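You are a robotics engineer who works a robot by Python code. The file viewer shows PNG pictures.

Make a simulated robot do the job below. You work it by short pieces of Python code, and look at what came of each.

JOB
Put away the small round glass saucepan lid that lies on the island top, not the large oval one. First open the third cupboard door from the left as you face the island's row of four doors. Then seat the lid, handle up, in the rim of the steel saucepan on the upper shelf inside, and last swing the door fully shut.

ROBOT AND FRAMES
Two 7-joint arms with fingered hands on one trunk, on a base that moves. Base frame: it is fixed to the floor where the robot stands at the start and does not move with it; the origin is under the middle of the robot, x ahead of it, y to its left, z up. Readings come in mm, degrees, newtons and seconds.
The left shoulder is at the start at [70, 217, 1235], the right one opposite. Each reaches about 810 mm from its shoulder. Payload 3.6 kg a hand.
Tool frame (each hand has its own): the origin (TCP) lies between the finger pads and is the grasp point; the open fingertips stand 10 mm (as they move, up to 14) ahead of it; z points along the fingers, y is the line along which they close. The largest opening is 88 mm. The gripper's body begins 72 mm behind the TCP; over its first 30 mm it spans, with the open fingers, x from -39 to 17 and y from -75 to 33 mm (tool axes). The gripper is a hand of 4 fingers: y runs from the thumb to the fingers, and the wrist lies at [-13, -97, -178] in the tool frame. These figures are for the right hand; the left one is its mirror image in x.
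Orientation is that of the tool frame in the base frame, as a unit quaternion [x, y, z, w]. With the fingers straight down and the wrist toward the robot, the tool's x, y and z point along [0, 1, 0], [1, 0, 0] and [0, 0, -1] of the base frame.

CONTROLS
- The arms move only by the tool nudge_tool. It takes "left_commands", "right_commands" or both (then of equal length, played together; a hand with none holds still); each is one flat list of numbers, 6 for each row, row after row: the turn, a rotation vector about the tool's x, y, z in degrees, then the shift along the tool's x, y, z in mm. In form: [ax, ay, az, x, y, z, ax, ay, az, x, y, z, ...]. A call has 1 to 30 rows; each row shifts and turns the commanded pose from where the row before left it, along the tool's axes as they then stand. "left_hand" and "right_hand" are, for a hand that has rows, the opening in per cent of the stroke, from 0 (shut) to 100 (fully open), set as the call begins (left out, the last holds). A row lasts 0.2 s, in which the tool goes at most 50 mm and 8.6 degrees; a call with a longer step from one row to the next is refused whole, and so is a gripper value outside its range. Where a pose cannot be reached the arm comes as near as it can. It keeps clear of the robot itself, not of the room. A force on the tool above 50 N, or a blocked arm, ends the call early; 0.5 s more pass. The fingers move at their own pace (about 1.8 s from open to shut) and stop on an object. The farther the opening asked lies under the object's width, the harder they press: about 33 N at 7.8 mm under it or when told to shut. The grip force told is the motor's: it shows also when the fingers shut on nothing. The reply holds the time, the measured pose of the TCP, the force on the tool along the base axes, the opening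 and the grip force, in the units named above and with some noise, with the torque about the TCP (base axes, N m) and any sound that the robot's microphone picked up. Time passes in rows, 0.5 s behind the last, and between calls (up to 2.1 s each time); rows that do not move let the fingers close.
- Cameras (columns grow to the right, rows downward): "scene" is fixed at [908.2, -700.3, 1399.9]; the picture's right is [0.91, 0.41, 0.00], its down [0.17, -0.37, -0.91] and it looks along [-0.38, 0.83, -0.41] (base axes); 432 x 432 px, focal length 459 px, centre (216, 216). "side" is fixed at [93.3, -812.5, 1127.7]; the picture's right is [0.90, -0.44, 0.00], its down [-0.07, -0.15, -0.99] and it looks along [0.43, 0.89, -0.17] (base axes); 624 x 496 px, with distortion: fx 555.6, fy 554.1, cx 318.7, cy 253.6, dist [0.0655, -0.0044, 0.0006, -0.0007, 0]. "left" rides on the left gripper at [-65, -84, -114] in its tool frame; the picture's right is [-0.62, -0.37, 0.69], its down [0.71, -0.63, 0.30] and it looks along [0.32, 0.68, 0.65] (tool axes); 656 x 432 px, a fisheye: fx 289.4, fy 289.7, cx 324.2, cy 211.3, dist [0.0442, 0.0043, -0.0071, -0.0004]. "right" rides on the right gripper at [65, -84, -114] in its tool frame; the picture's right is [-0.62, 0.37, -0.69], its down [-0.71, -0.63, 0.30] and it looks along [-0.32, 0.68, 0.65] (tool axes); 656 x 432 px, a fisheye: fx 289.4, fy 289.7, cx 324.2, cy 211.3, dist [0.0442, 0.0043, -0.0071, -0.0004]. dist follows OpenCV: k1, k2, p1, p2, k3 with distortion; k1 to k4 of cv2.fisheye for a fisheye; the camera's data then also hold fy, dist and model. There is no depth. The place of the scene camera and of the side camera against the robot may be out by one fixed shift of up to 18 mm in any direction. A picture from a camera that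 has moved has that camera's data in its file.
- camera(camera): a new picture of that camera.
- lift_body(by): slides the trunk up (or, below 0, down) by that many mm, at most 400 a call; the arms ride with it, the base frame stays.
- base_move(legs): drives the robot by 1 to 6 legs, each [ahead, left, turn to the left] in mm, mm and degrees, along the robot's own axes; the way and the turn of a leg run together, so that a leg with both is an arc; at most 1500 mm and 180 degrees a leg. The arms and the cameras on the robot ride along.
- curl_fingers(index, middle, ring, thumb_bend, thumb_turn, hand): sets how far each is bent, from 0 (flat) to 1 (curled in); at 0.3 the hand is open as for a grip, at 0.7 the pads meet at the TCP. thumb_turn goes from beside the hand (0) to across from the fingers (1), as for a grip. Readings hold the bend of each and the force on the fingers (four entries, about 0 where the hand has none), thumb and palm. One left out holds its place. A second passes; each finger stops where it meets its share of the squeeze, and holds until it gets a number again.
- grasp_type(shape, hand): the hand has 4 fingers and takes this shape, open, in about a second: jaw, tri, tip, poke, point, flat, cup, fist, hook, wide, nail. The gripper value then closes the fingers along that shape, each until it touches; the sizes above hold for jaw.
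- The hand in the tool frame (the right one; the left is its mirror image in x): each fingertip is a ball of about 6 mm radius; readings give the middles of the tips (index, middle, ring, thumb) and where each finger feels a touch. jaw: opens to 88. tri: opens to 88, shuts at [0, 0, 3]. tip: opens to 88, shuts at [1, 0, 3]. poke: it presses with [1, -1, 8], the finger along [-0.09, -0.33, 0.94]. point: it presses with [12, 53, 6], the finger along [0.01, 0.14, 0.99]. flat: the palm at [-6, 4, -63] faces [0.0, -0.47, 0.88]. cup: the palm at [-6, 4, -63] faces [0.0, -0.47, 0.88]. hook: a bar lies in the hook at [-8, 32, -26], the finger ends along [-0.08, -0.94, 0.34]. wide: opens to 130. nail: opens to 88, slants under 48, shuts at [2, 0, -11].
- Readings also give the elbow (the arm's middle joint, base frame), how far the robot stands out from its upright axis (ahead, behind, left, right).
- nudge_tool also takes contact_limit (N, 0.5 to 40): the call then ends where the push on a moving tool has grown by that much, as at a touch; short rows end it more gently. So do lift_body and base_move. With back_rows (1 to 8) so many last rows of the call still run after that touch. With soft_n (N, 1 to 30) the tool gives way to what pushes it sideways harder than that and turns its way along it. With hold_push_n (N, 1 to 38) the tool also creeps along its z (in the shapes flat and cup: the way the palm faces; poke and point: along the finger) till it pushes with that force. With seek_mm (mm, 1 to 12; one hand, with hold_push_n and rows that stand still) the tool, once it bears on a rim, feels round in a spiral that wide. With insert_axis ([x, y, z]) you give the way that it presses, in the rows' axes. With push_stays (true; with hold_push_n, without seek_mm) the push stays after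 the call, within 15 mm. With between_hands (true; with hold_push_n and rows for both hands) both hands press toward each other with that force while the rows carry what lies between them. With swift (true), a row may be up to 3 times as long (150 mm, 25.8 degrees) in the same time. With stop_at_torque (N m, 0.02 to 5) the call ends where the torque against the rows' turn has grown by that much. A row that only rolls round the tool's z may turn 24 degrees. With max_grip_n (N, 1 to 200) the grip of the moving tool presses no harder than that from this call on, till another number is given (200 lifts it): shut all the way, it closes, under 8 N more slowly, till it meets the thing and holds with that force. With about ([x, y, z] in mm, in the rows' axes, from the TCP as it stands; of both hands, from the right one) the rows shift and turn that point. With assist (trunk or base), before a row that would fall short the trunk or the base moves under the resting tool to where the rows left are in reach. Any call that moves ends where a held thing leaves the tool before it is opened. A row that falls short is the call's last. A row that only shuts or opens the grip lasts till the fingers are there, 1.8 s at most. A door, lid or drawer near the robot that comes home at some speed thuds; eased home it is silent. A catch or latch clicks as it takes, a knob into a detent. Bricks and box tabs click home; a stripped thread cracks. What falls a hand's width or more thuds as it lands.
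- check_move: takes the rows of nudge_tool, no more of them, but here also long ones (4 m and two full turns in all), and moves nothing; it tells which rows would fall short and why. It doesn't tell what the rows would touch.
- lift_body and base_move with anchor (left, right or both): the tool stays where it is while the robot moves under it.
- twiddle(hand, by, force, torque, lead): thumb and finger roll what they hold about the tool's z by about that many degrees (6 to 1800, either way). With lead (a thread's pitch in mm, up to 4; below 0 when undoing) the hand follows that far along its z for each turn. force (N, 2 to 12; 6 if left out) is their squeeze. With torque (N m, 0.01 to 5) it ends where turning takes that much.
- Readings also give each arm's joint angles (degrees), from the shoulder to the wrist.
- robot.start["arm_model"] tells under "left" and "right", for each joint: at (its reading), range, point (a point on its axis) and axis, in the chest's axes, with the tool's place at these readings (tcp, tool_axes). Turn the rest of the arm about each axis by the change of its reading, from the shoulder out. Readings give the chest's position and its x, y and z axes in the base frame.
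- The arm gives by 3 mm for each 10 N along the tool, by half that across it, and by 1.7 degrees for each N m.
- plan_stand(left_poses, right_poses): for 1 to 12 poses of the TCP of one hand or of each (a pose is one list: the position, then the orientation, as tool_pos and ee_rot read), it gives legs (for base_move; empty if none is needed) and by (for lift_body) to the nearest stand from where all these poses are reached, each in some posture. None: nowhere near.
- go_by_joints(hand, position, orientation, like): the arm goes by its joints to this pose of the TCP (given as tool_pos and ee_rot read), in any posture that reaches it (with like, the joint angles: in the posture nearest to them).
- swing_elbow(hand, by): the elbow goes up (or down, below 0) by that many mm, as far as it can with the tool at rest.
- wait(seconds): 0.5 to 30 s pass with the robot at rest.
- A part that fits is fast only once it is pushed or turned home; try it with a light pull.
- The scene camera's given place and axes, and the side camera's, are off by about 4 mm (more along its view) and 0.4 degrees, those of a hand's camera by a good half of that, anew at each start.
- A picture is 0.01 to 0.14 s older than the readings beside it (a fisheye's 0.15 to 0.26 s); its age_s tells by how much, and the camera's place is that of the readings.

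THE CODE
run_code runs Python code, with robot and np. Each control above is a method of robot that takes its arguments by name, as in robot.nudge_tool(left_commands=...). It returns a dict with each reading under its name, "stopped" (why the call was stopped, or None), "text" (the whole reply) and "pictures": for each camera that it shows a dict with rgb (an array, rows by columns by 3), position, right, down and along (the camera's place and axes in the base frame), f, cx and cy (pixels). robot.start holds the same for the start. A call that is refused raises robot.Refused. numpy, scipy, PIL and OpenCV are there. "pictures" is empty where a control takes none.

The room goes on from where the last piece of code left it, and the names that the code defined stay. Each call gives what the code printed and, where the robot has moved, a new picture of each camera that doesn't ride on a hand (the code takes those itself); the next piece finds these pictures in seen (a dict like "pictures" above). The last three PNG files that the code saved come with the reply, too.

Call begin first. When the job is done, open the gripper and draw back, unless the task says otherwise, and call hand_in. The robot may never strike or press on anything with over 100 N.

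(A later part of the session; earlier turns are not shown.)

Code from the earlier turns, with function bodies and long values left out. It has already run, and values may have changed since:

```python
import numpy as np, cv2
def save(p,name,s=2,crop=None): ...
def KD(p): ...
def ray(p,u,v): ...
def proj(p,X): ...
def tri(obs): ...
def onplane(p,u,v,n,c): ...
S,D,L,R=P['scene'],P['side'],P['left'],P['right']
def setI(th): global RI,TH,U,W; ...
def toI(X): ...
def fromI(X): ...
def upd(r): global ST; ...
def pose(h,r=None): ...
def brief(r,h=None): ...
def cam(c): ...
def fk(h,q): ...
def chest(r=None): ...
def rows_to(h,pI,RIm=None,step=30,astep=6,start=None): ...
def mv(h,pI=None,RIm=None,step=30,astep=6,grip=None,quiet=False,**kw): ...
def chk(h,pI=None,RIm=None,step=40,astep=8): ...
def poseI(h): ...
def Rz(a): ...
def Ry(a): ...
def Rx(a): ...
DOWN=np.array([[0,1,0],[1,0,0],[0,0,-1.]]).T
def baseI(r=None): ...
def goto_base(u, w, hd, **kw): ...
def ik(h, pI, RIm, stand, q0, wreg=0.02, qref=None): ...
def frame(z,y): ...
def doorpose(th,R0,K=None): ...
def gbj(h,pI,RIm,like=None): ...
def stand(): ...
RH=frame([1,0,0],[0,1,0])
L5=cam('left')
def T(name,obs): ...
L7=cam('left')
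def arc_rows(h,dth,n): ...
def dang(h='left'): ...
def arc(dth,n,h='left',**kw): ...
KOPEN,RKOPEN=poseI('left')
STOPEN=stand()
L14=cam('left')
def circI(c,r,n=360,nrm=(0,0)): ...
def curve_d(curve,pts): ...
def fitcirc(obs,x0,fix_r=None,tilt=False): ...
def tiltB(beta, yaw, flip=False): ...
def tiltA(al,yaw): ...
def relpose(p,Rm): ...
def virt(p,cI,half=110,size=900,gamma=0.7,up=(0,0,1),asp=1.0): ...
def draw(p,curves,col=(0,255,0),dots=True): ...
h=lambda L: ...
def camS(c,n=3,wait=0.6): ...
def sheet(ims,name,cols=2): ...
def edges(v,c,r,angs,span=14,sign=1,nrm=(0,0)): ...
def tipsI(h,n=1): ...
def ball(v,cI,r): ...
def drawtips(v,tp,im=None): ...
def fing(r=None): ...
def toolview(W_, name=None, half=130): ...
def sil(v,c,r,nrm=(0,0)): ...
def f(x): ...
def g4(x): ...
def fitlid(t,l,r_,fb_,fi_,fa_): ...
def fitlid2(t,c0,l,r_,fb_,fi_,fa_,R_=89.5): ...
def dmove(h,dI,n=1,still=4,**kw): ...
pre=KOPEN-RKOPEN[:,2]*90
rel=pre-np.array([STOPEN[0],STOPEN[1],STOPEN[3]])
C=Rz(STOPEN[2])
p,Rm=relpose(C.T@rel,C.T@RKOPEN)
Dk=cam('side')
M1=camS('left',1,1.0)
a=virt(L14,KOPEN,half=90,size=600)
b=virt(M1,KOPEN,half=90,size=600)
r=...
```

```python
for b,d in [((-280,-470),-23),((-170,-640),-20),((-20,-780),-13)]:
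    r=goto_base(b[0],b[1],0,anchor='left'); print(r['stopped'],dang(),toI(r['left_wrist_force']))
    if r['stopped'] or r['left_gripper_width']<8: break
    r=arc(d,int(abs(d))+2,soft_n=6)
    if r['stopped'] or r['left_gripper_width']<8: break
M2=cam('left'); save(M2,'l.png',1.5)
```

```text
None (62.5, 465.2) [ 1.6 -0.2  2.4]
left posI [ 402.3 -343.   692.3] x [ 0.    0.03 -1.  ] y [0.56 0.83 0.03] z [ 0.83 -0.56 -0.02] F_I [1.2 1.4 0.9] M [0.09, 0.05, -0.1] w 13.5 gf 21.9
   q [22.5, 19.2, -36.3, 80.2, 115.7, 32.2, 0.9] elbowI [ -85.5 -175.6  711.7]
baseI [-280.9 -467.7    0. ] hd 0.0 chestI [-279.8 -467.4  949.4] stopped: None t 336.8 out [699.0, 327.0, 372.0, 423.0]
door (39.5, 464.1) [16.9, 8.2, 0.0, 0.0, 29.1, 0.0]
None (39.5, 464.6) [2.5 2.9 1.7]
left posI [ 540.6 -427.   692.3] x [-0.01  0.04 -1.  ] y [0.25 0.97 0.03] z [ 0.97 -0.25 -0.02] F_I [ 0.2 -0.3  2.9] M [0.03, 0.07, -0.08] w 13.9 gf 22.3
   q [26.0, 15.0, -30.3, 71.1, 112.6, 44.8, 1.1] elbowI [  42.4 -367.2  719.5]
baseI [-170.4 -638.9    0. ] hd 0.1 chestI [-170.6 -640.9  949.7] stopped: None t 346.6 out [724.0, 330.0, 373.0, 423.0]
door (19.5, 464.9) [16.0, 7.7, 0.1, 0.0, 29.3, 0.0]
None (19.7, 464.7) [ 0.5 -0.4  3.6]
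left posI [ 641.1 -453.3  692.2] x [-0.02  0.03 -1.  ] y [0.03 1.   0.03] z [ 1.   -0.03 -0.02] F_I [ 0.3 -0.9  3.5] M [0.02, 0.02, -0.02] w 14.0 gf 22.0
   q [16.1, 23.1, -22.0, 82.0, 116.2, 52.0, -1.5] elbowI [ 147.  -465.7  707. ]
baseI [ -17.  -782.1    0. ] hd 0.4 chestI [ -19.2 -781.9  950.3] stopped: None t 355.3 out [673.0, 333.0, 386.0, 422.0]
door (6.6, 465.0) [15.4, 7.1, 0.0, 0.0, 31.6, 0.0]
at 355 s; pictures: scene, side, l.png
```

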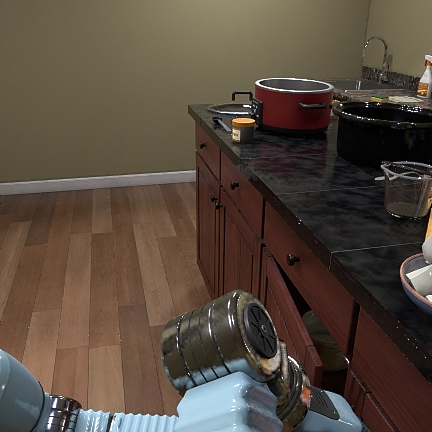

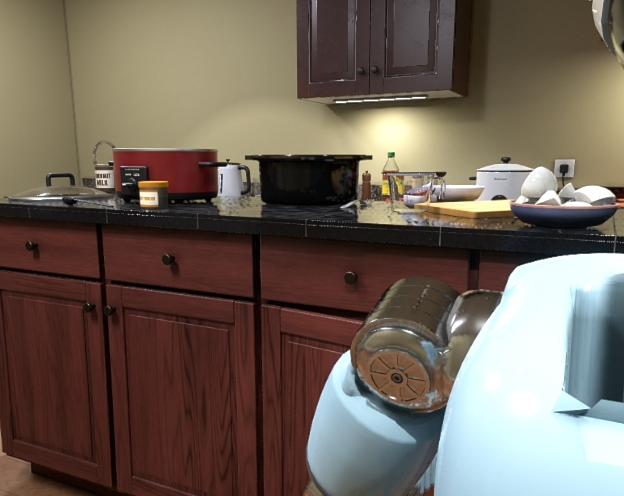

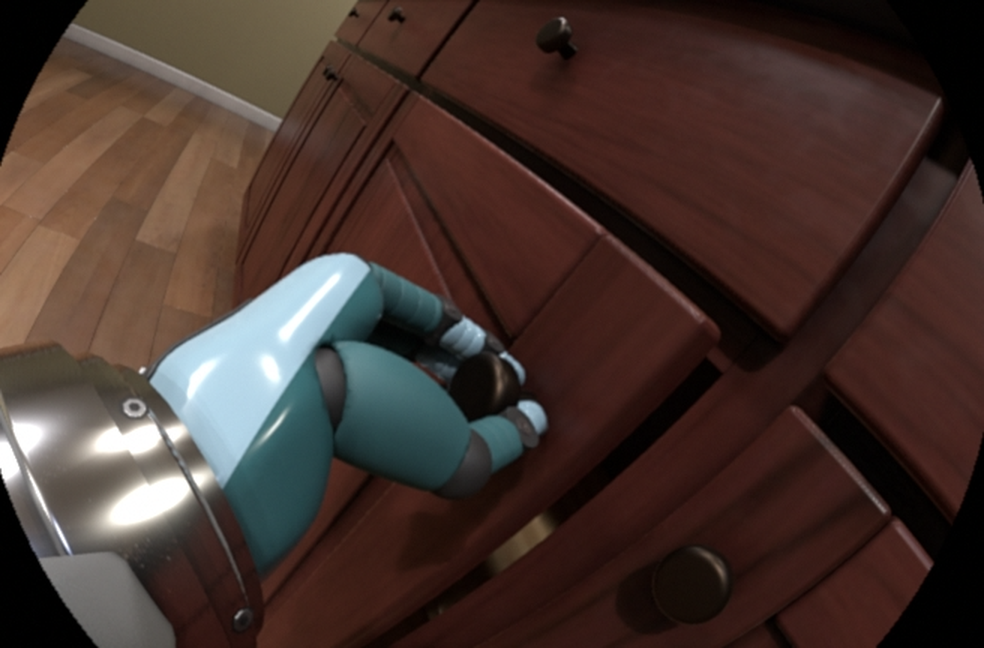

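```python
r=mv('left',[680,-457.5,691],RH,step=4,contact_limit=8)
r=mv('left',[703,-458.5,691],RH,step=1.5,contact_limit=8)
print(r['text'])
r=upd(robot.wait(seconds=1)); brief(r,'left'); print(np.array(r['left_mean force'])@RI)
M3=cam('left'); sheet([M3['rgb'],L7['rgb']],'l.png')
```

```text
left posI [ 684.  -458.7  691.6] x [ 0. -0. -1.] y [-0.01  1.   -0.  ] z [1.   0.01 0.  ] F_I [5.1 0.  3. ] M [0.02, 0.1, 0.26] w 13.9 gf 21.7
   q [25.8, 17.4, -23.1, 68.1, 112.4, 51.3, 3.9] elbowI [ 192.8 -492.5  723.3]
baseI [ -17.  -782.1    0. ] hd 0.4 chestI [ -19.9 -780.5  951.3] stopped: None t 357.8 out [714.0, 332.0, 373.0, 422.0]
left posI [ 698.3 -457.4  690.8] x [ 0. -0. -1.] y [-0.01  1.   -0.  ] z [1.   0.01 0.  ] F_I [-2.7 -0.   3.1] M [0.0, 0.05, 0.48] w 14.4 gf 22.1
   q [29.8, 15.7, -23.7, 61.8, 110.8, 50.1, 6.1] elbowI [ 207.8 -499.4  728.6]
baseI [ -17.  -782.1    0. ] hd 0.4 chestI [ -20.3 -780.8  951.4] stopped: None t 360.8 out [728.0, 332.0, 373.0, 422.0]
  !! heard: click
clock: 360.8
left_tool_pos: [831.5, 73.9, 690.8]
left_ee_rot: [-0.236, 0.665, 0.235, 0.668]
left_wrist_force: [-2.1, -1.7, 3.1]
left_moment: [0.0, 0.05, 0.48]
left_gripper_width: 14.4
left_grip_force: 22.1
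left_shape: jaw
left_bend: [0.7, 0.7, 0.7, 0.58, 1.0]
left_finger forces: [19.7, 8.6, 0.0, 0.1, 20.8, 0.0]
left_fingertips: [[-5.7, 7.9, 1.4], [9.0, 7.2, 2.4], [22.8, 5.8, 1.3], [-3.4, -13.4, -0.2]]
left_touch: [[-6.8, 7.4, 5.9], [6.2, 5.2, 7.3], -, [-3.1, -15.7, -10.5]]
left_joint angles: [29.8, 15.7, -23.7, 61.8, 110.8, 50.1, 6.1]
left_elbow: [472.6, -263.1, 728.6]
right_tool_pos: [873.3, -376.8, 982.3]
right_ee_rot: [0.436, 0.9, 0.001, 0.001]
right_wrist_force: [0.8, 0.0, -0.6]
right_moment: [-0.01, 0.0, 0.02]
right_gripper_width: 69.8
right_grip_force: 0.0
right_shape: jaw
right_bend: [0.38, 0.38, 0.38, 0.39, 0.99]
right_finger forces: [0.1, 0.0, 0.0, 0.0, 0.0, 0.0]
right_fingertips: [[4.3, 41.2, 3.3], [-9.0, 41.6, 3.0], [-22.6, 41.5, -0.4], [0.7, -42.4, 2.0]]
right_joint angles: [103.9, 34.5, -67.9, 108.6, -105.6, 103.7, -111.6]
right_elbow: [923.7, -712.7, 1020.5]
left joints allow a turn about the tool's z of: [80.0, -60.0]
trunk travel left (down, up): [-440.0, 500.0]
robot x, y, heading: [471.4, -624.3, 38.7]
stands out: [728.0, 332.0, 373.0, 422.0]
chest position: [468.0, -625.3, 951.4]
chest axes: [[0.7848, 0.6197, 0.0013], [-0.6197, 0.7848, 0.0003], [-0.0008, -0.0011, 1.0]]
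heard: click
left posI [ 698.3 -457.4  690.7] x [ 0. -0. -1.] y [-0.01  1.   -0.  ] z [1.   0.01 0.  ] F_I [-3.6 -1.1  3.4] M [0.01, 0.03, 0.46] w 14.5 gf 22.3
   q [29.8, 15.7, -23.7, 61.8, 110.8, 50.2, 6.1] elbowI [ 207.8 -499.4  728.6]
baseI [ -17.  -782.1    0. ] hd 0.4 chestI [ -20.1 -780.8  951.4] stopped: None t 361.8 out [728.0, 332.0, 373.0, 422.0]
[-4.56247556 -1.40456996  3.41      ]
at 362 s; pictures: scene, side, l.png
```

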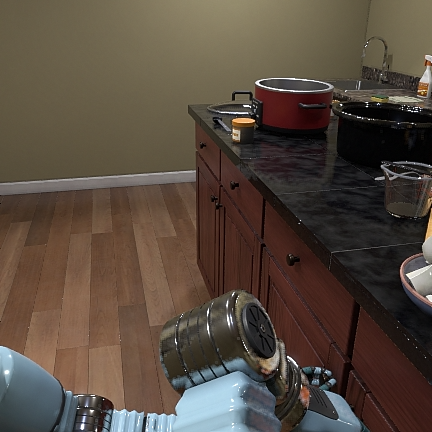

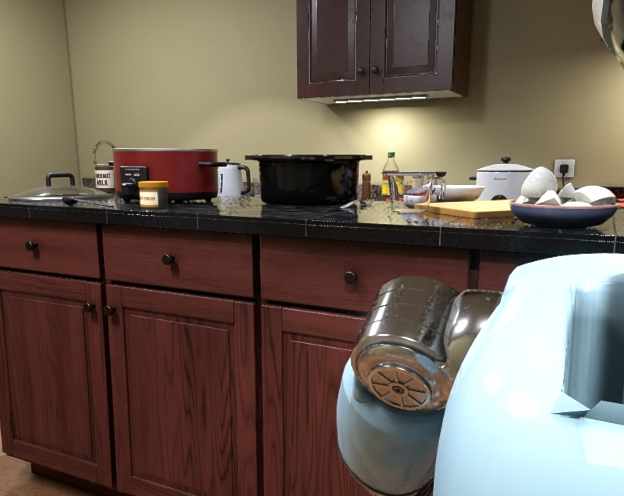

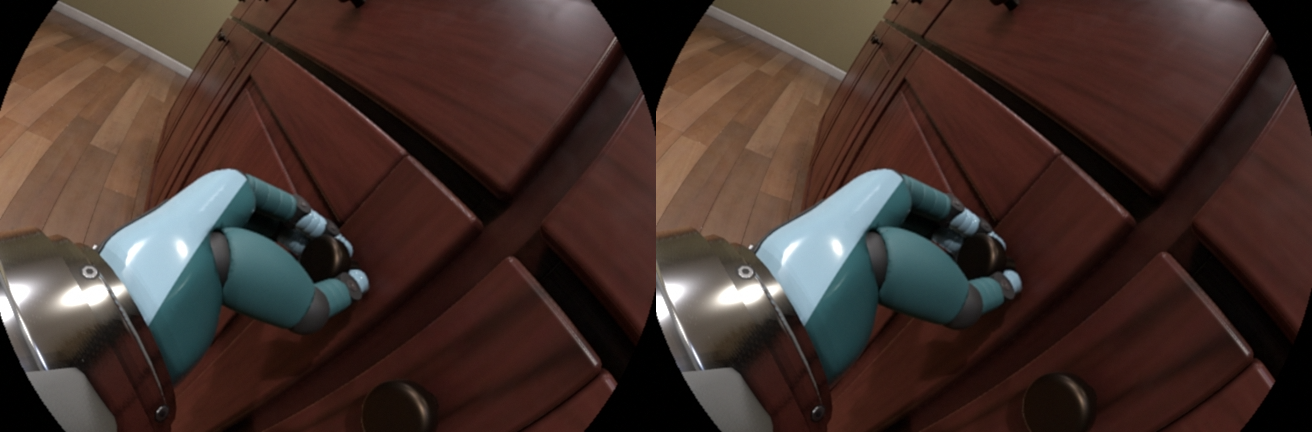

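```python
r=upd(robot.nudge_tool(left_commands=[0]*6*7,left_hand=62)); brief(r,'left')
mv('left',[621,-452,695.5],RH,step=6,quiet=True)
r=upd(robot.nudge_tool(left_commands=[0]*6*4,left_hand=100))
M4=camS('left',1,1.0)
a=virt(L5,[712,-490,730],half=110,size=650); b=virt(M4,[712,-490,730],half=110,size=650); sheet([a['rgb'],b['rgb']],'t.png')
mv('left',[484,-462,720],RH,step=25,quiet=True)
r=goto_base(-270,-400,0)
r=upd(robot.lift_body(by=380)); 
r=goto_base(-270,-130,0); brief(r)
upd(robot.wait(seconds=1))
Sz=cam('scene'); Dz=cam('side')
sheet([cv2.resize(S['rgb'][60:,170:],None,fx=2.5,fy=2.5,interpolation=cv2.INTER_CUBIC),cv2.resize(Sz['rgb'][60:,170:],None,fx=2.5,fy=2.5,interpolation=cv2.INTER_CUBIC)],'s.png')
sheet([cv2.resize(D['rgb'][130:,90:],None,fx=2,fy=2,interpolation=cv2.INTER_CUBIC),cv2.resize(Dz['rgb'][130:,90:],None,fx=2,fy=2,interpolation=cv2.INTER_CUBIC)],'d.png',1)
```

```text
left posI [ 697.7 -456.9  689.3] x [ 0. -0. -1.] y [-0.01  1.   -0.  ] z [1.   0.01 0.  ] F_I [-1.4 -0.5 -0.1] M [0.0, -0.05, -0.03] w 54.5 gf 0.0
   q [29.6, 15.7, -23.7, 61.9, 110.7, 50.1, 6.1] elbowI [ 205.6 -501.5  729. ]
baseI [ -17.  -782.1    0. ] hd 0.4 chestI [ -21.  -781.2  950.3] stopped: None t 365.4 out [730.0, 332.0, 382.0, 422.0]
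left posI [ 235.3  188.3 1099.9] x [-0.01 -0.   -1.  ] y [ 0.  1. -0.] z [ 1.   -0.   -0.01] F_I [ 0.7 -0.4  0. ] M [0.03, 0.0, 0.01] w 81.6 gf 0.1
   q [-16.6, 30.0, -13.3, 120.6, 116.8, 62.4, -5.9] elbowI [-241.6  219.1 1087.1]
right posI [ 203.9 -186.  1361.6] x [ 0.  1. -0.] y [ 1. -0.  0.] z [ 0. -0. -1.] F_I [-0.8  0.1  0.8] M [0.02, -0.02, 0.0] w 69.8 gf 0.1
   q [104.2, 34.3, -67.7, 108.3, -105.4, 103.9, -111.7] elbowI [  32.2 -484.6 1395.6]
baseI [-272.3 -133.4    0. ] hd 0.1 chestI [-268.3 -128.6 1328.4] stopped: None t 394.1 out [535.0, 319.0, 423.0, 420.0]
at 396 s; pictures: scene, side, t.png, s.png, d.png
```

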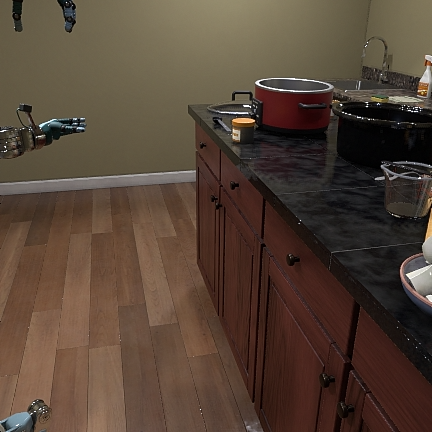

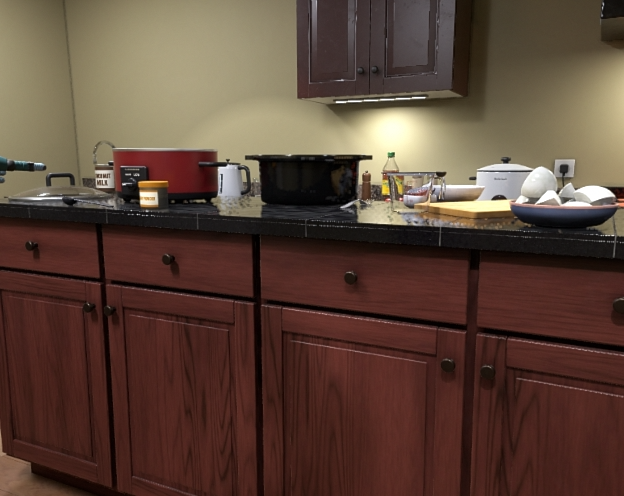

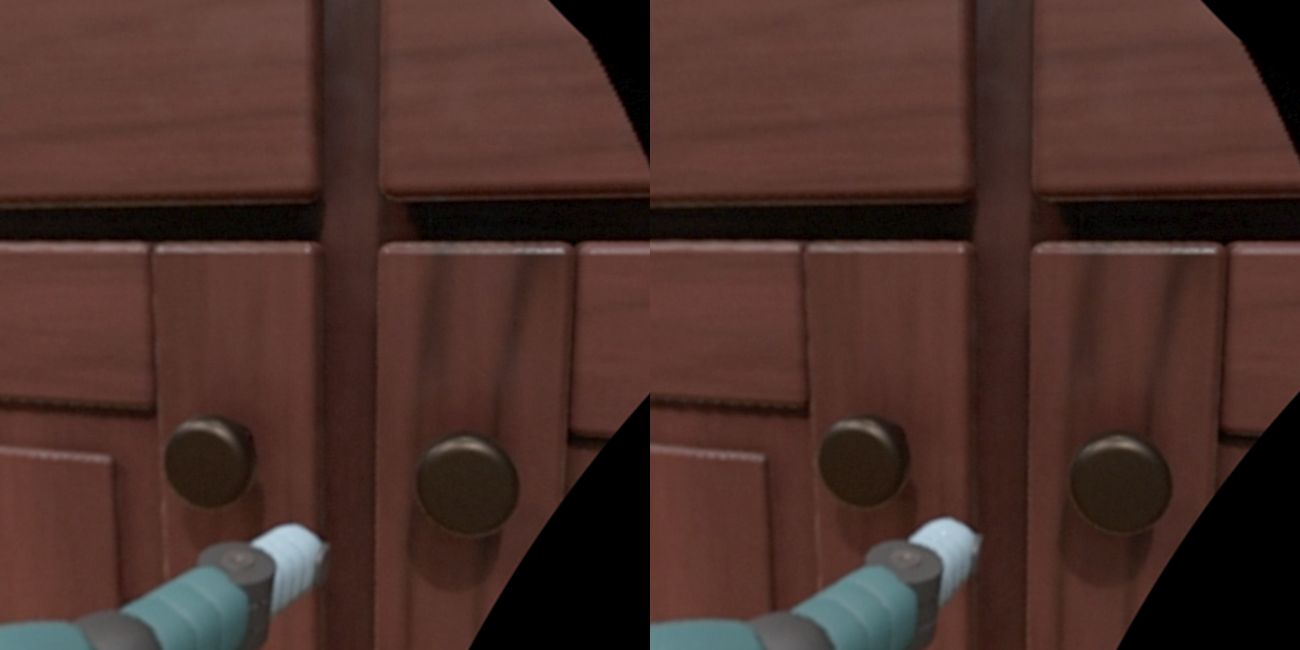

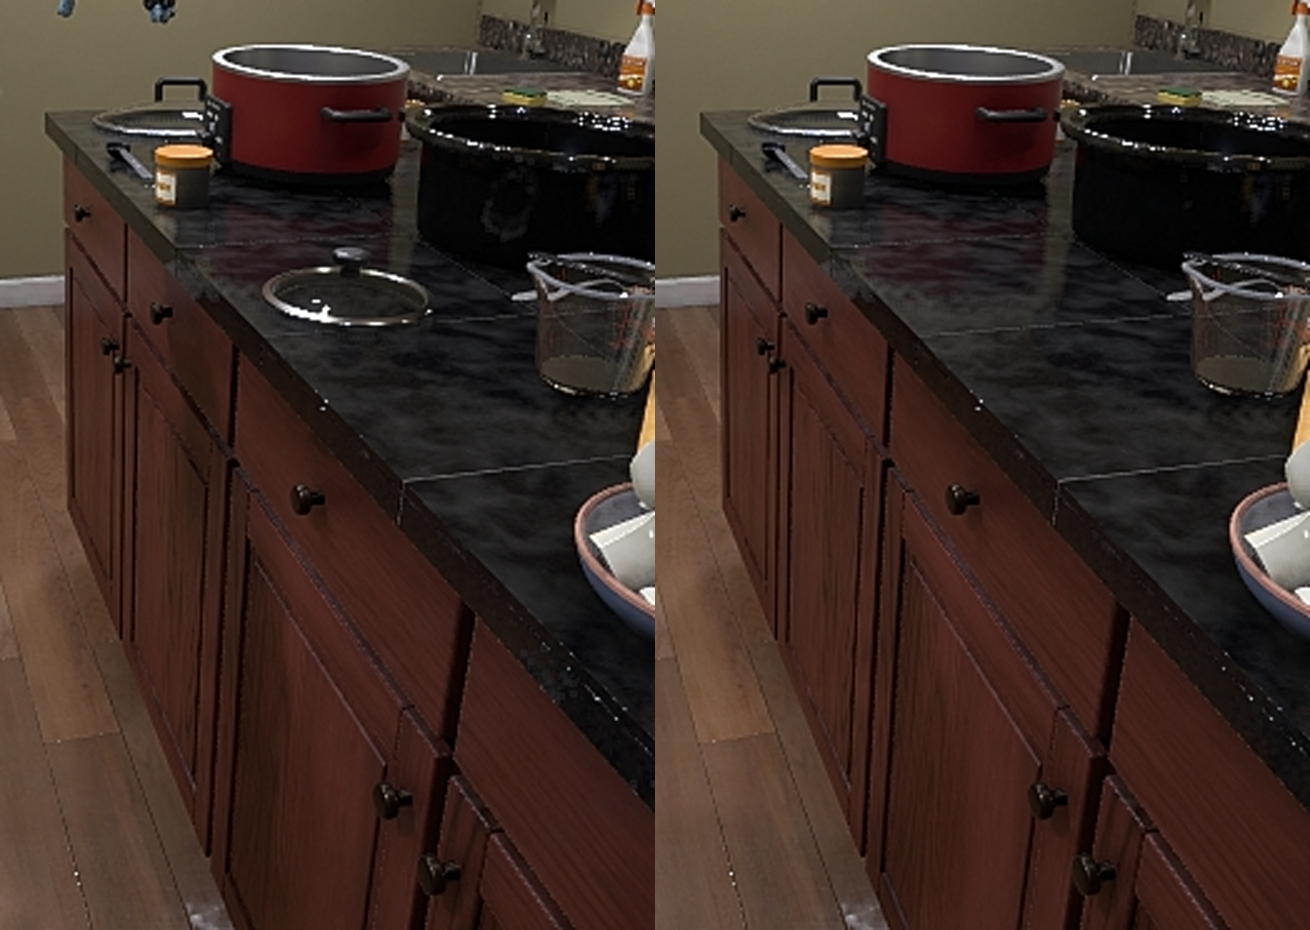

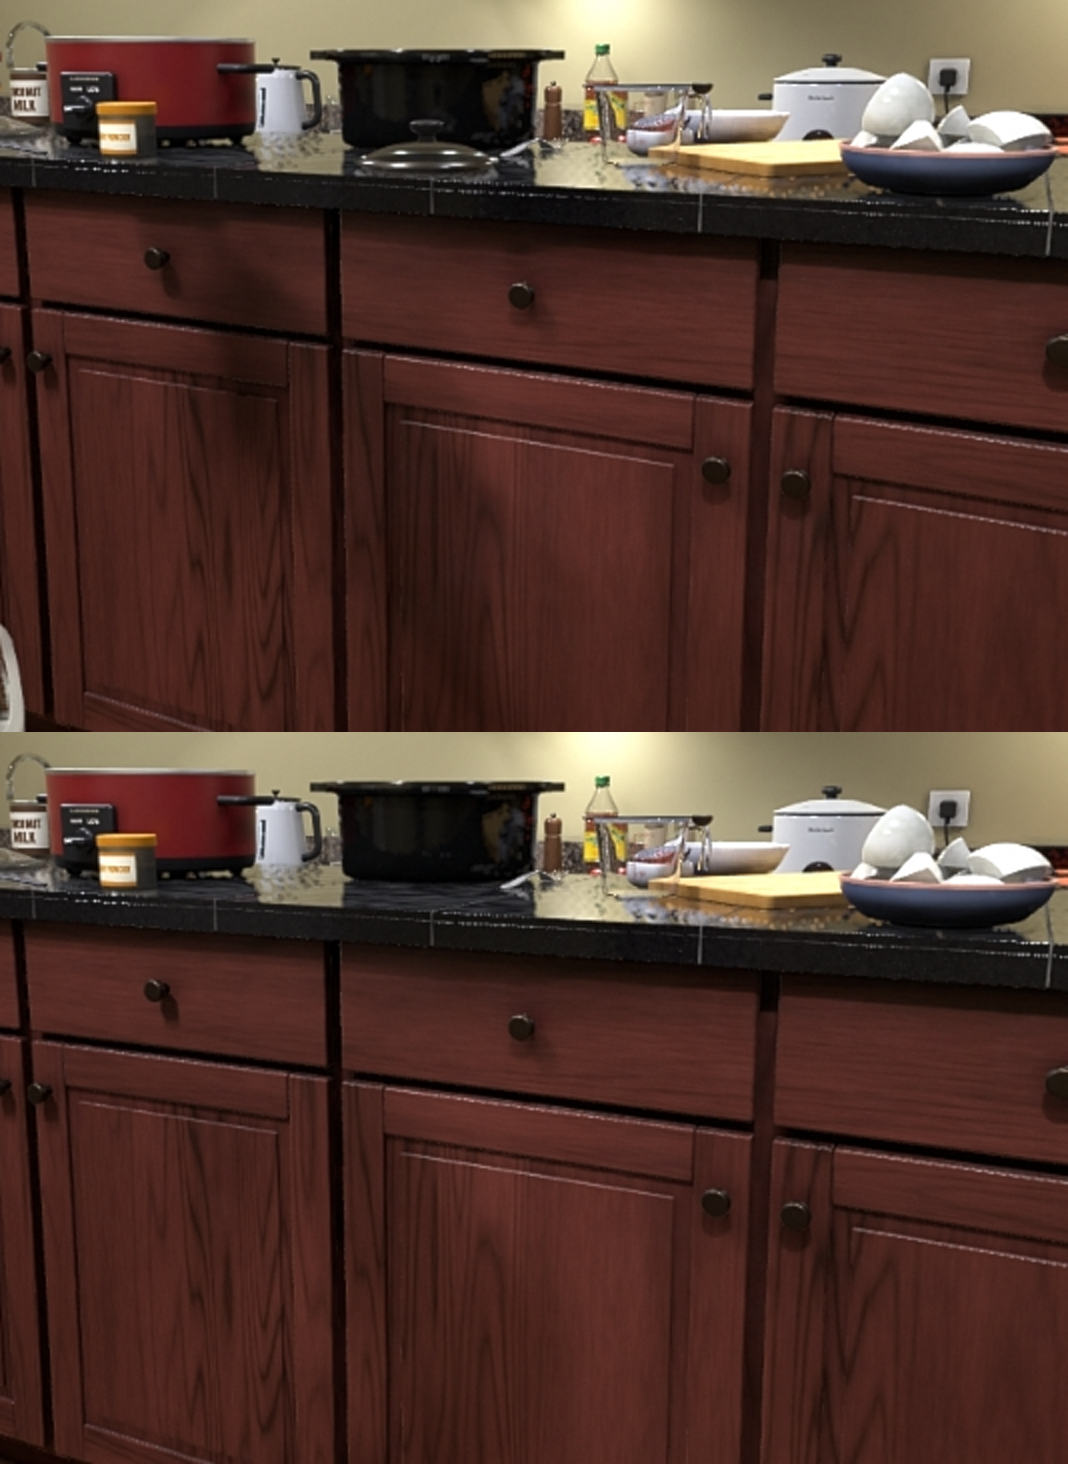

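Request:
hand_in()

```text
Handed in.
```

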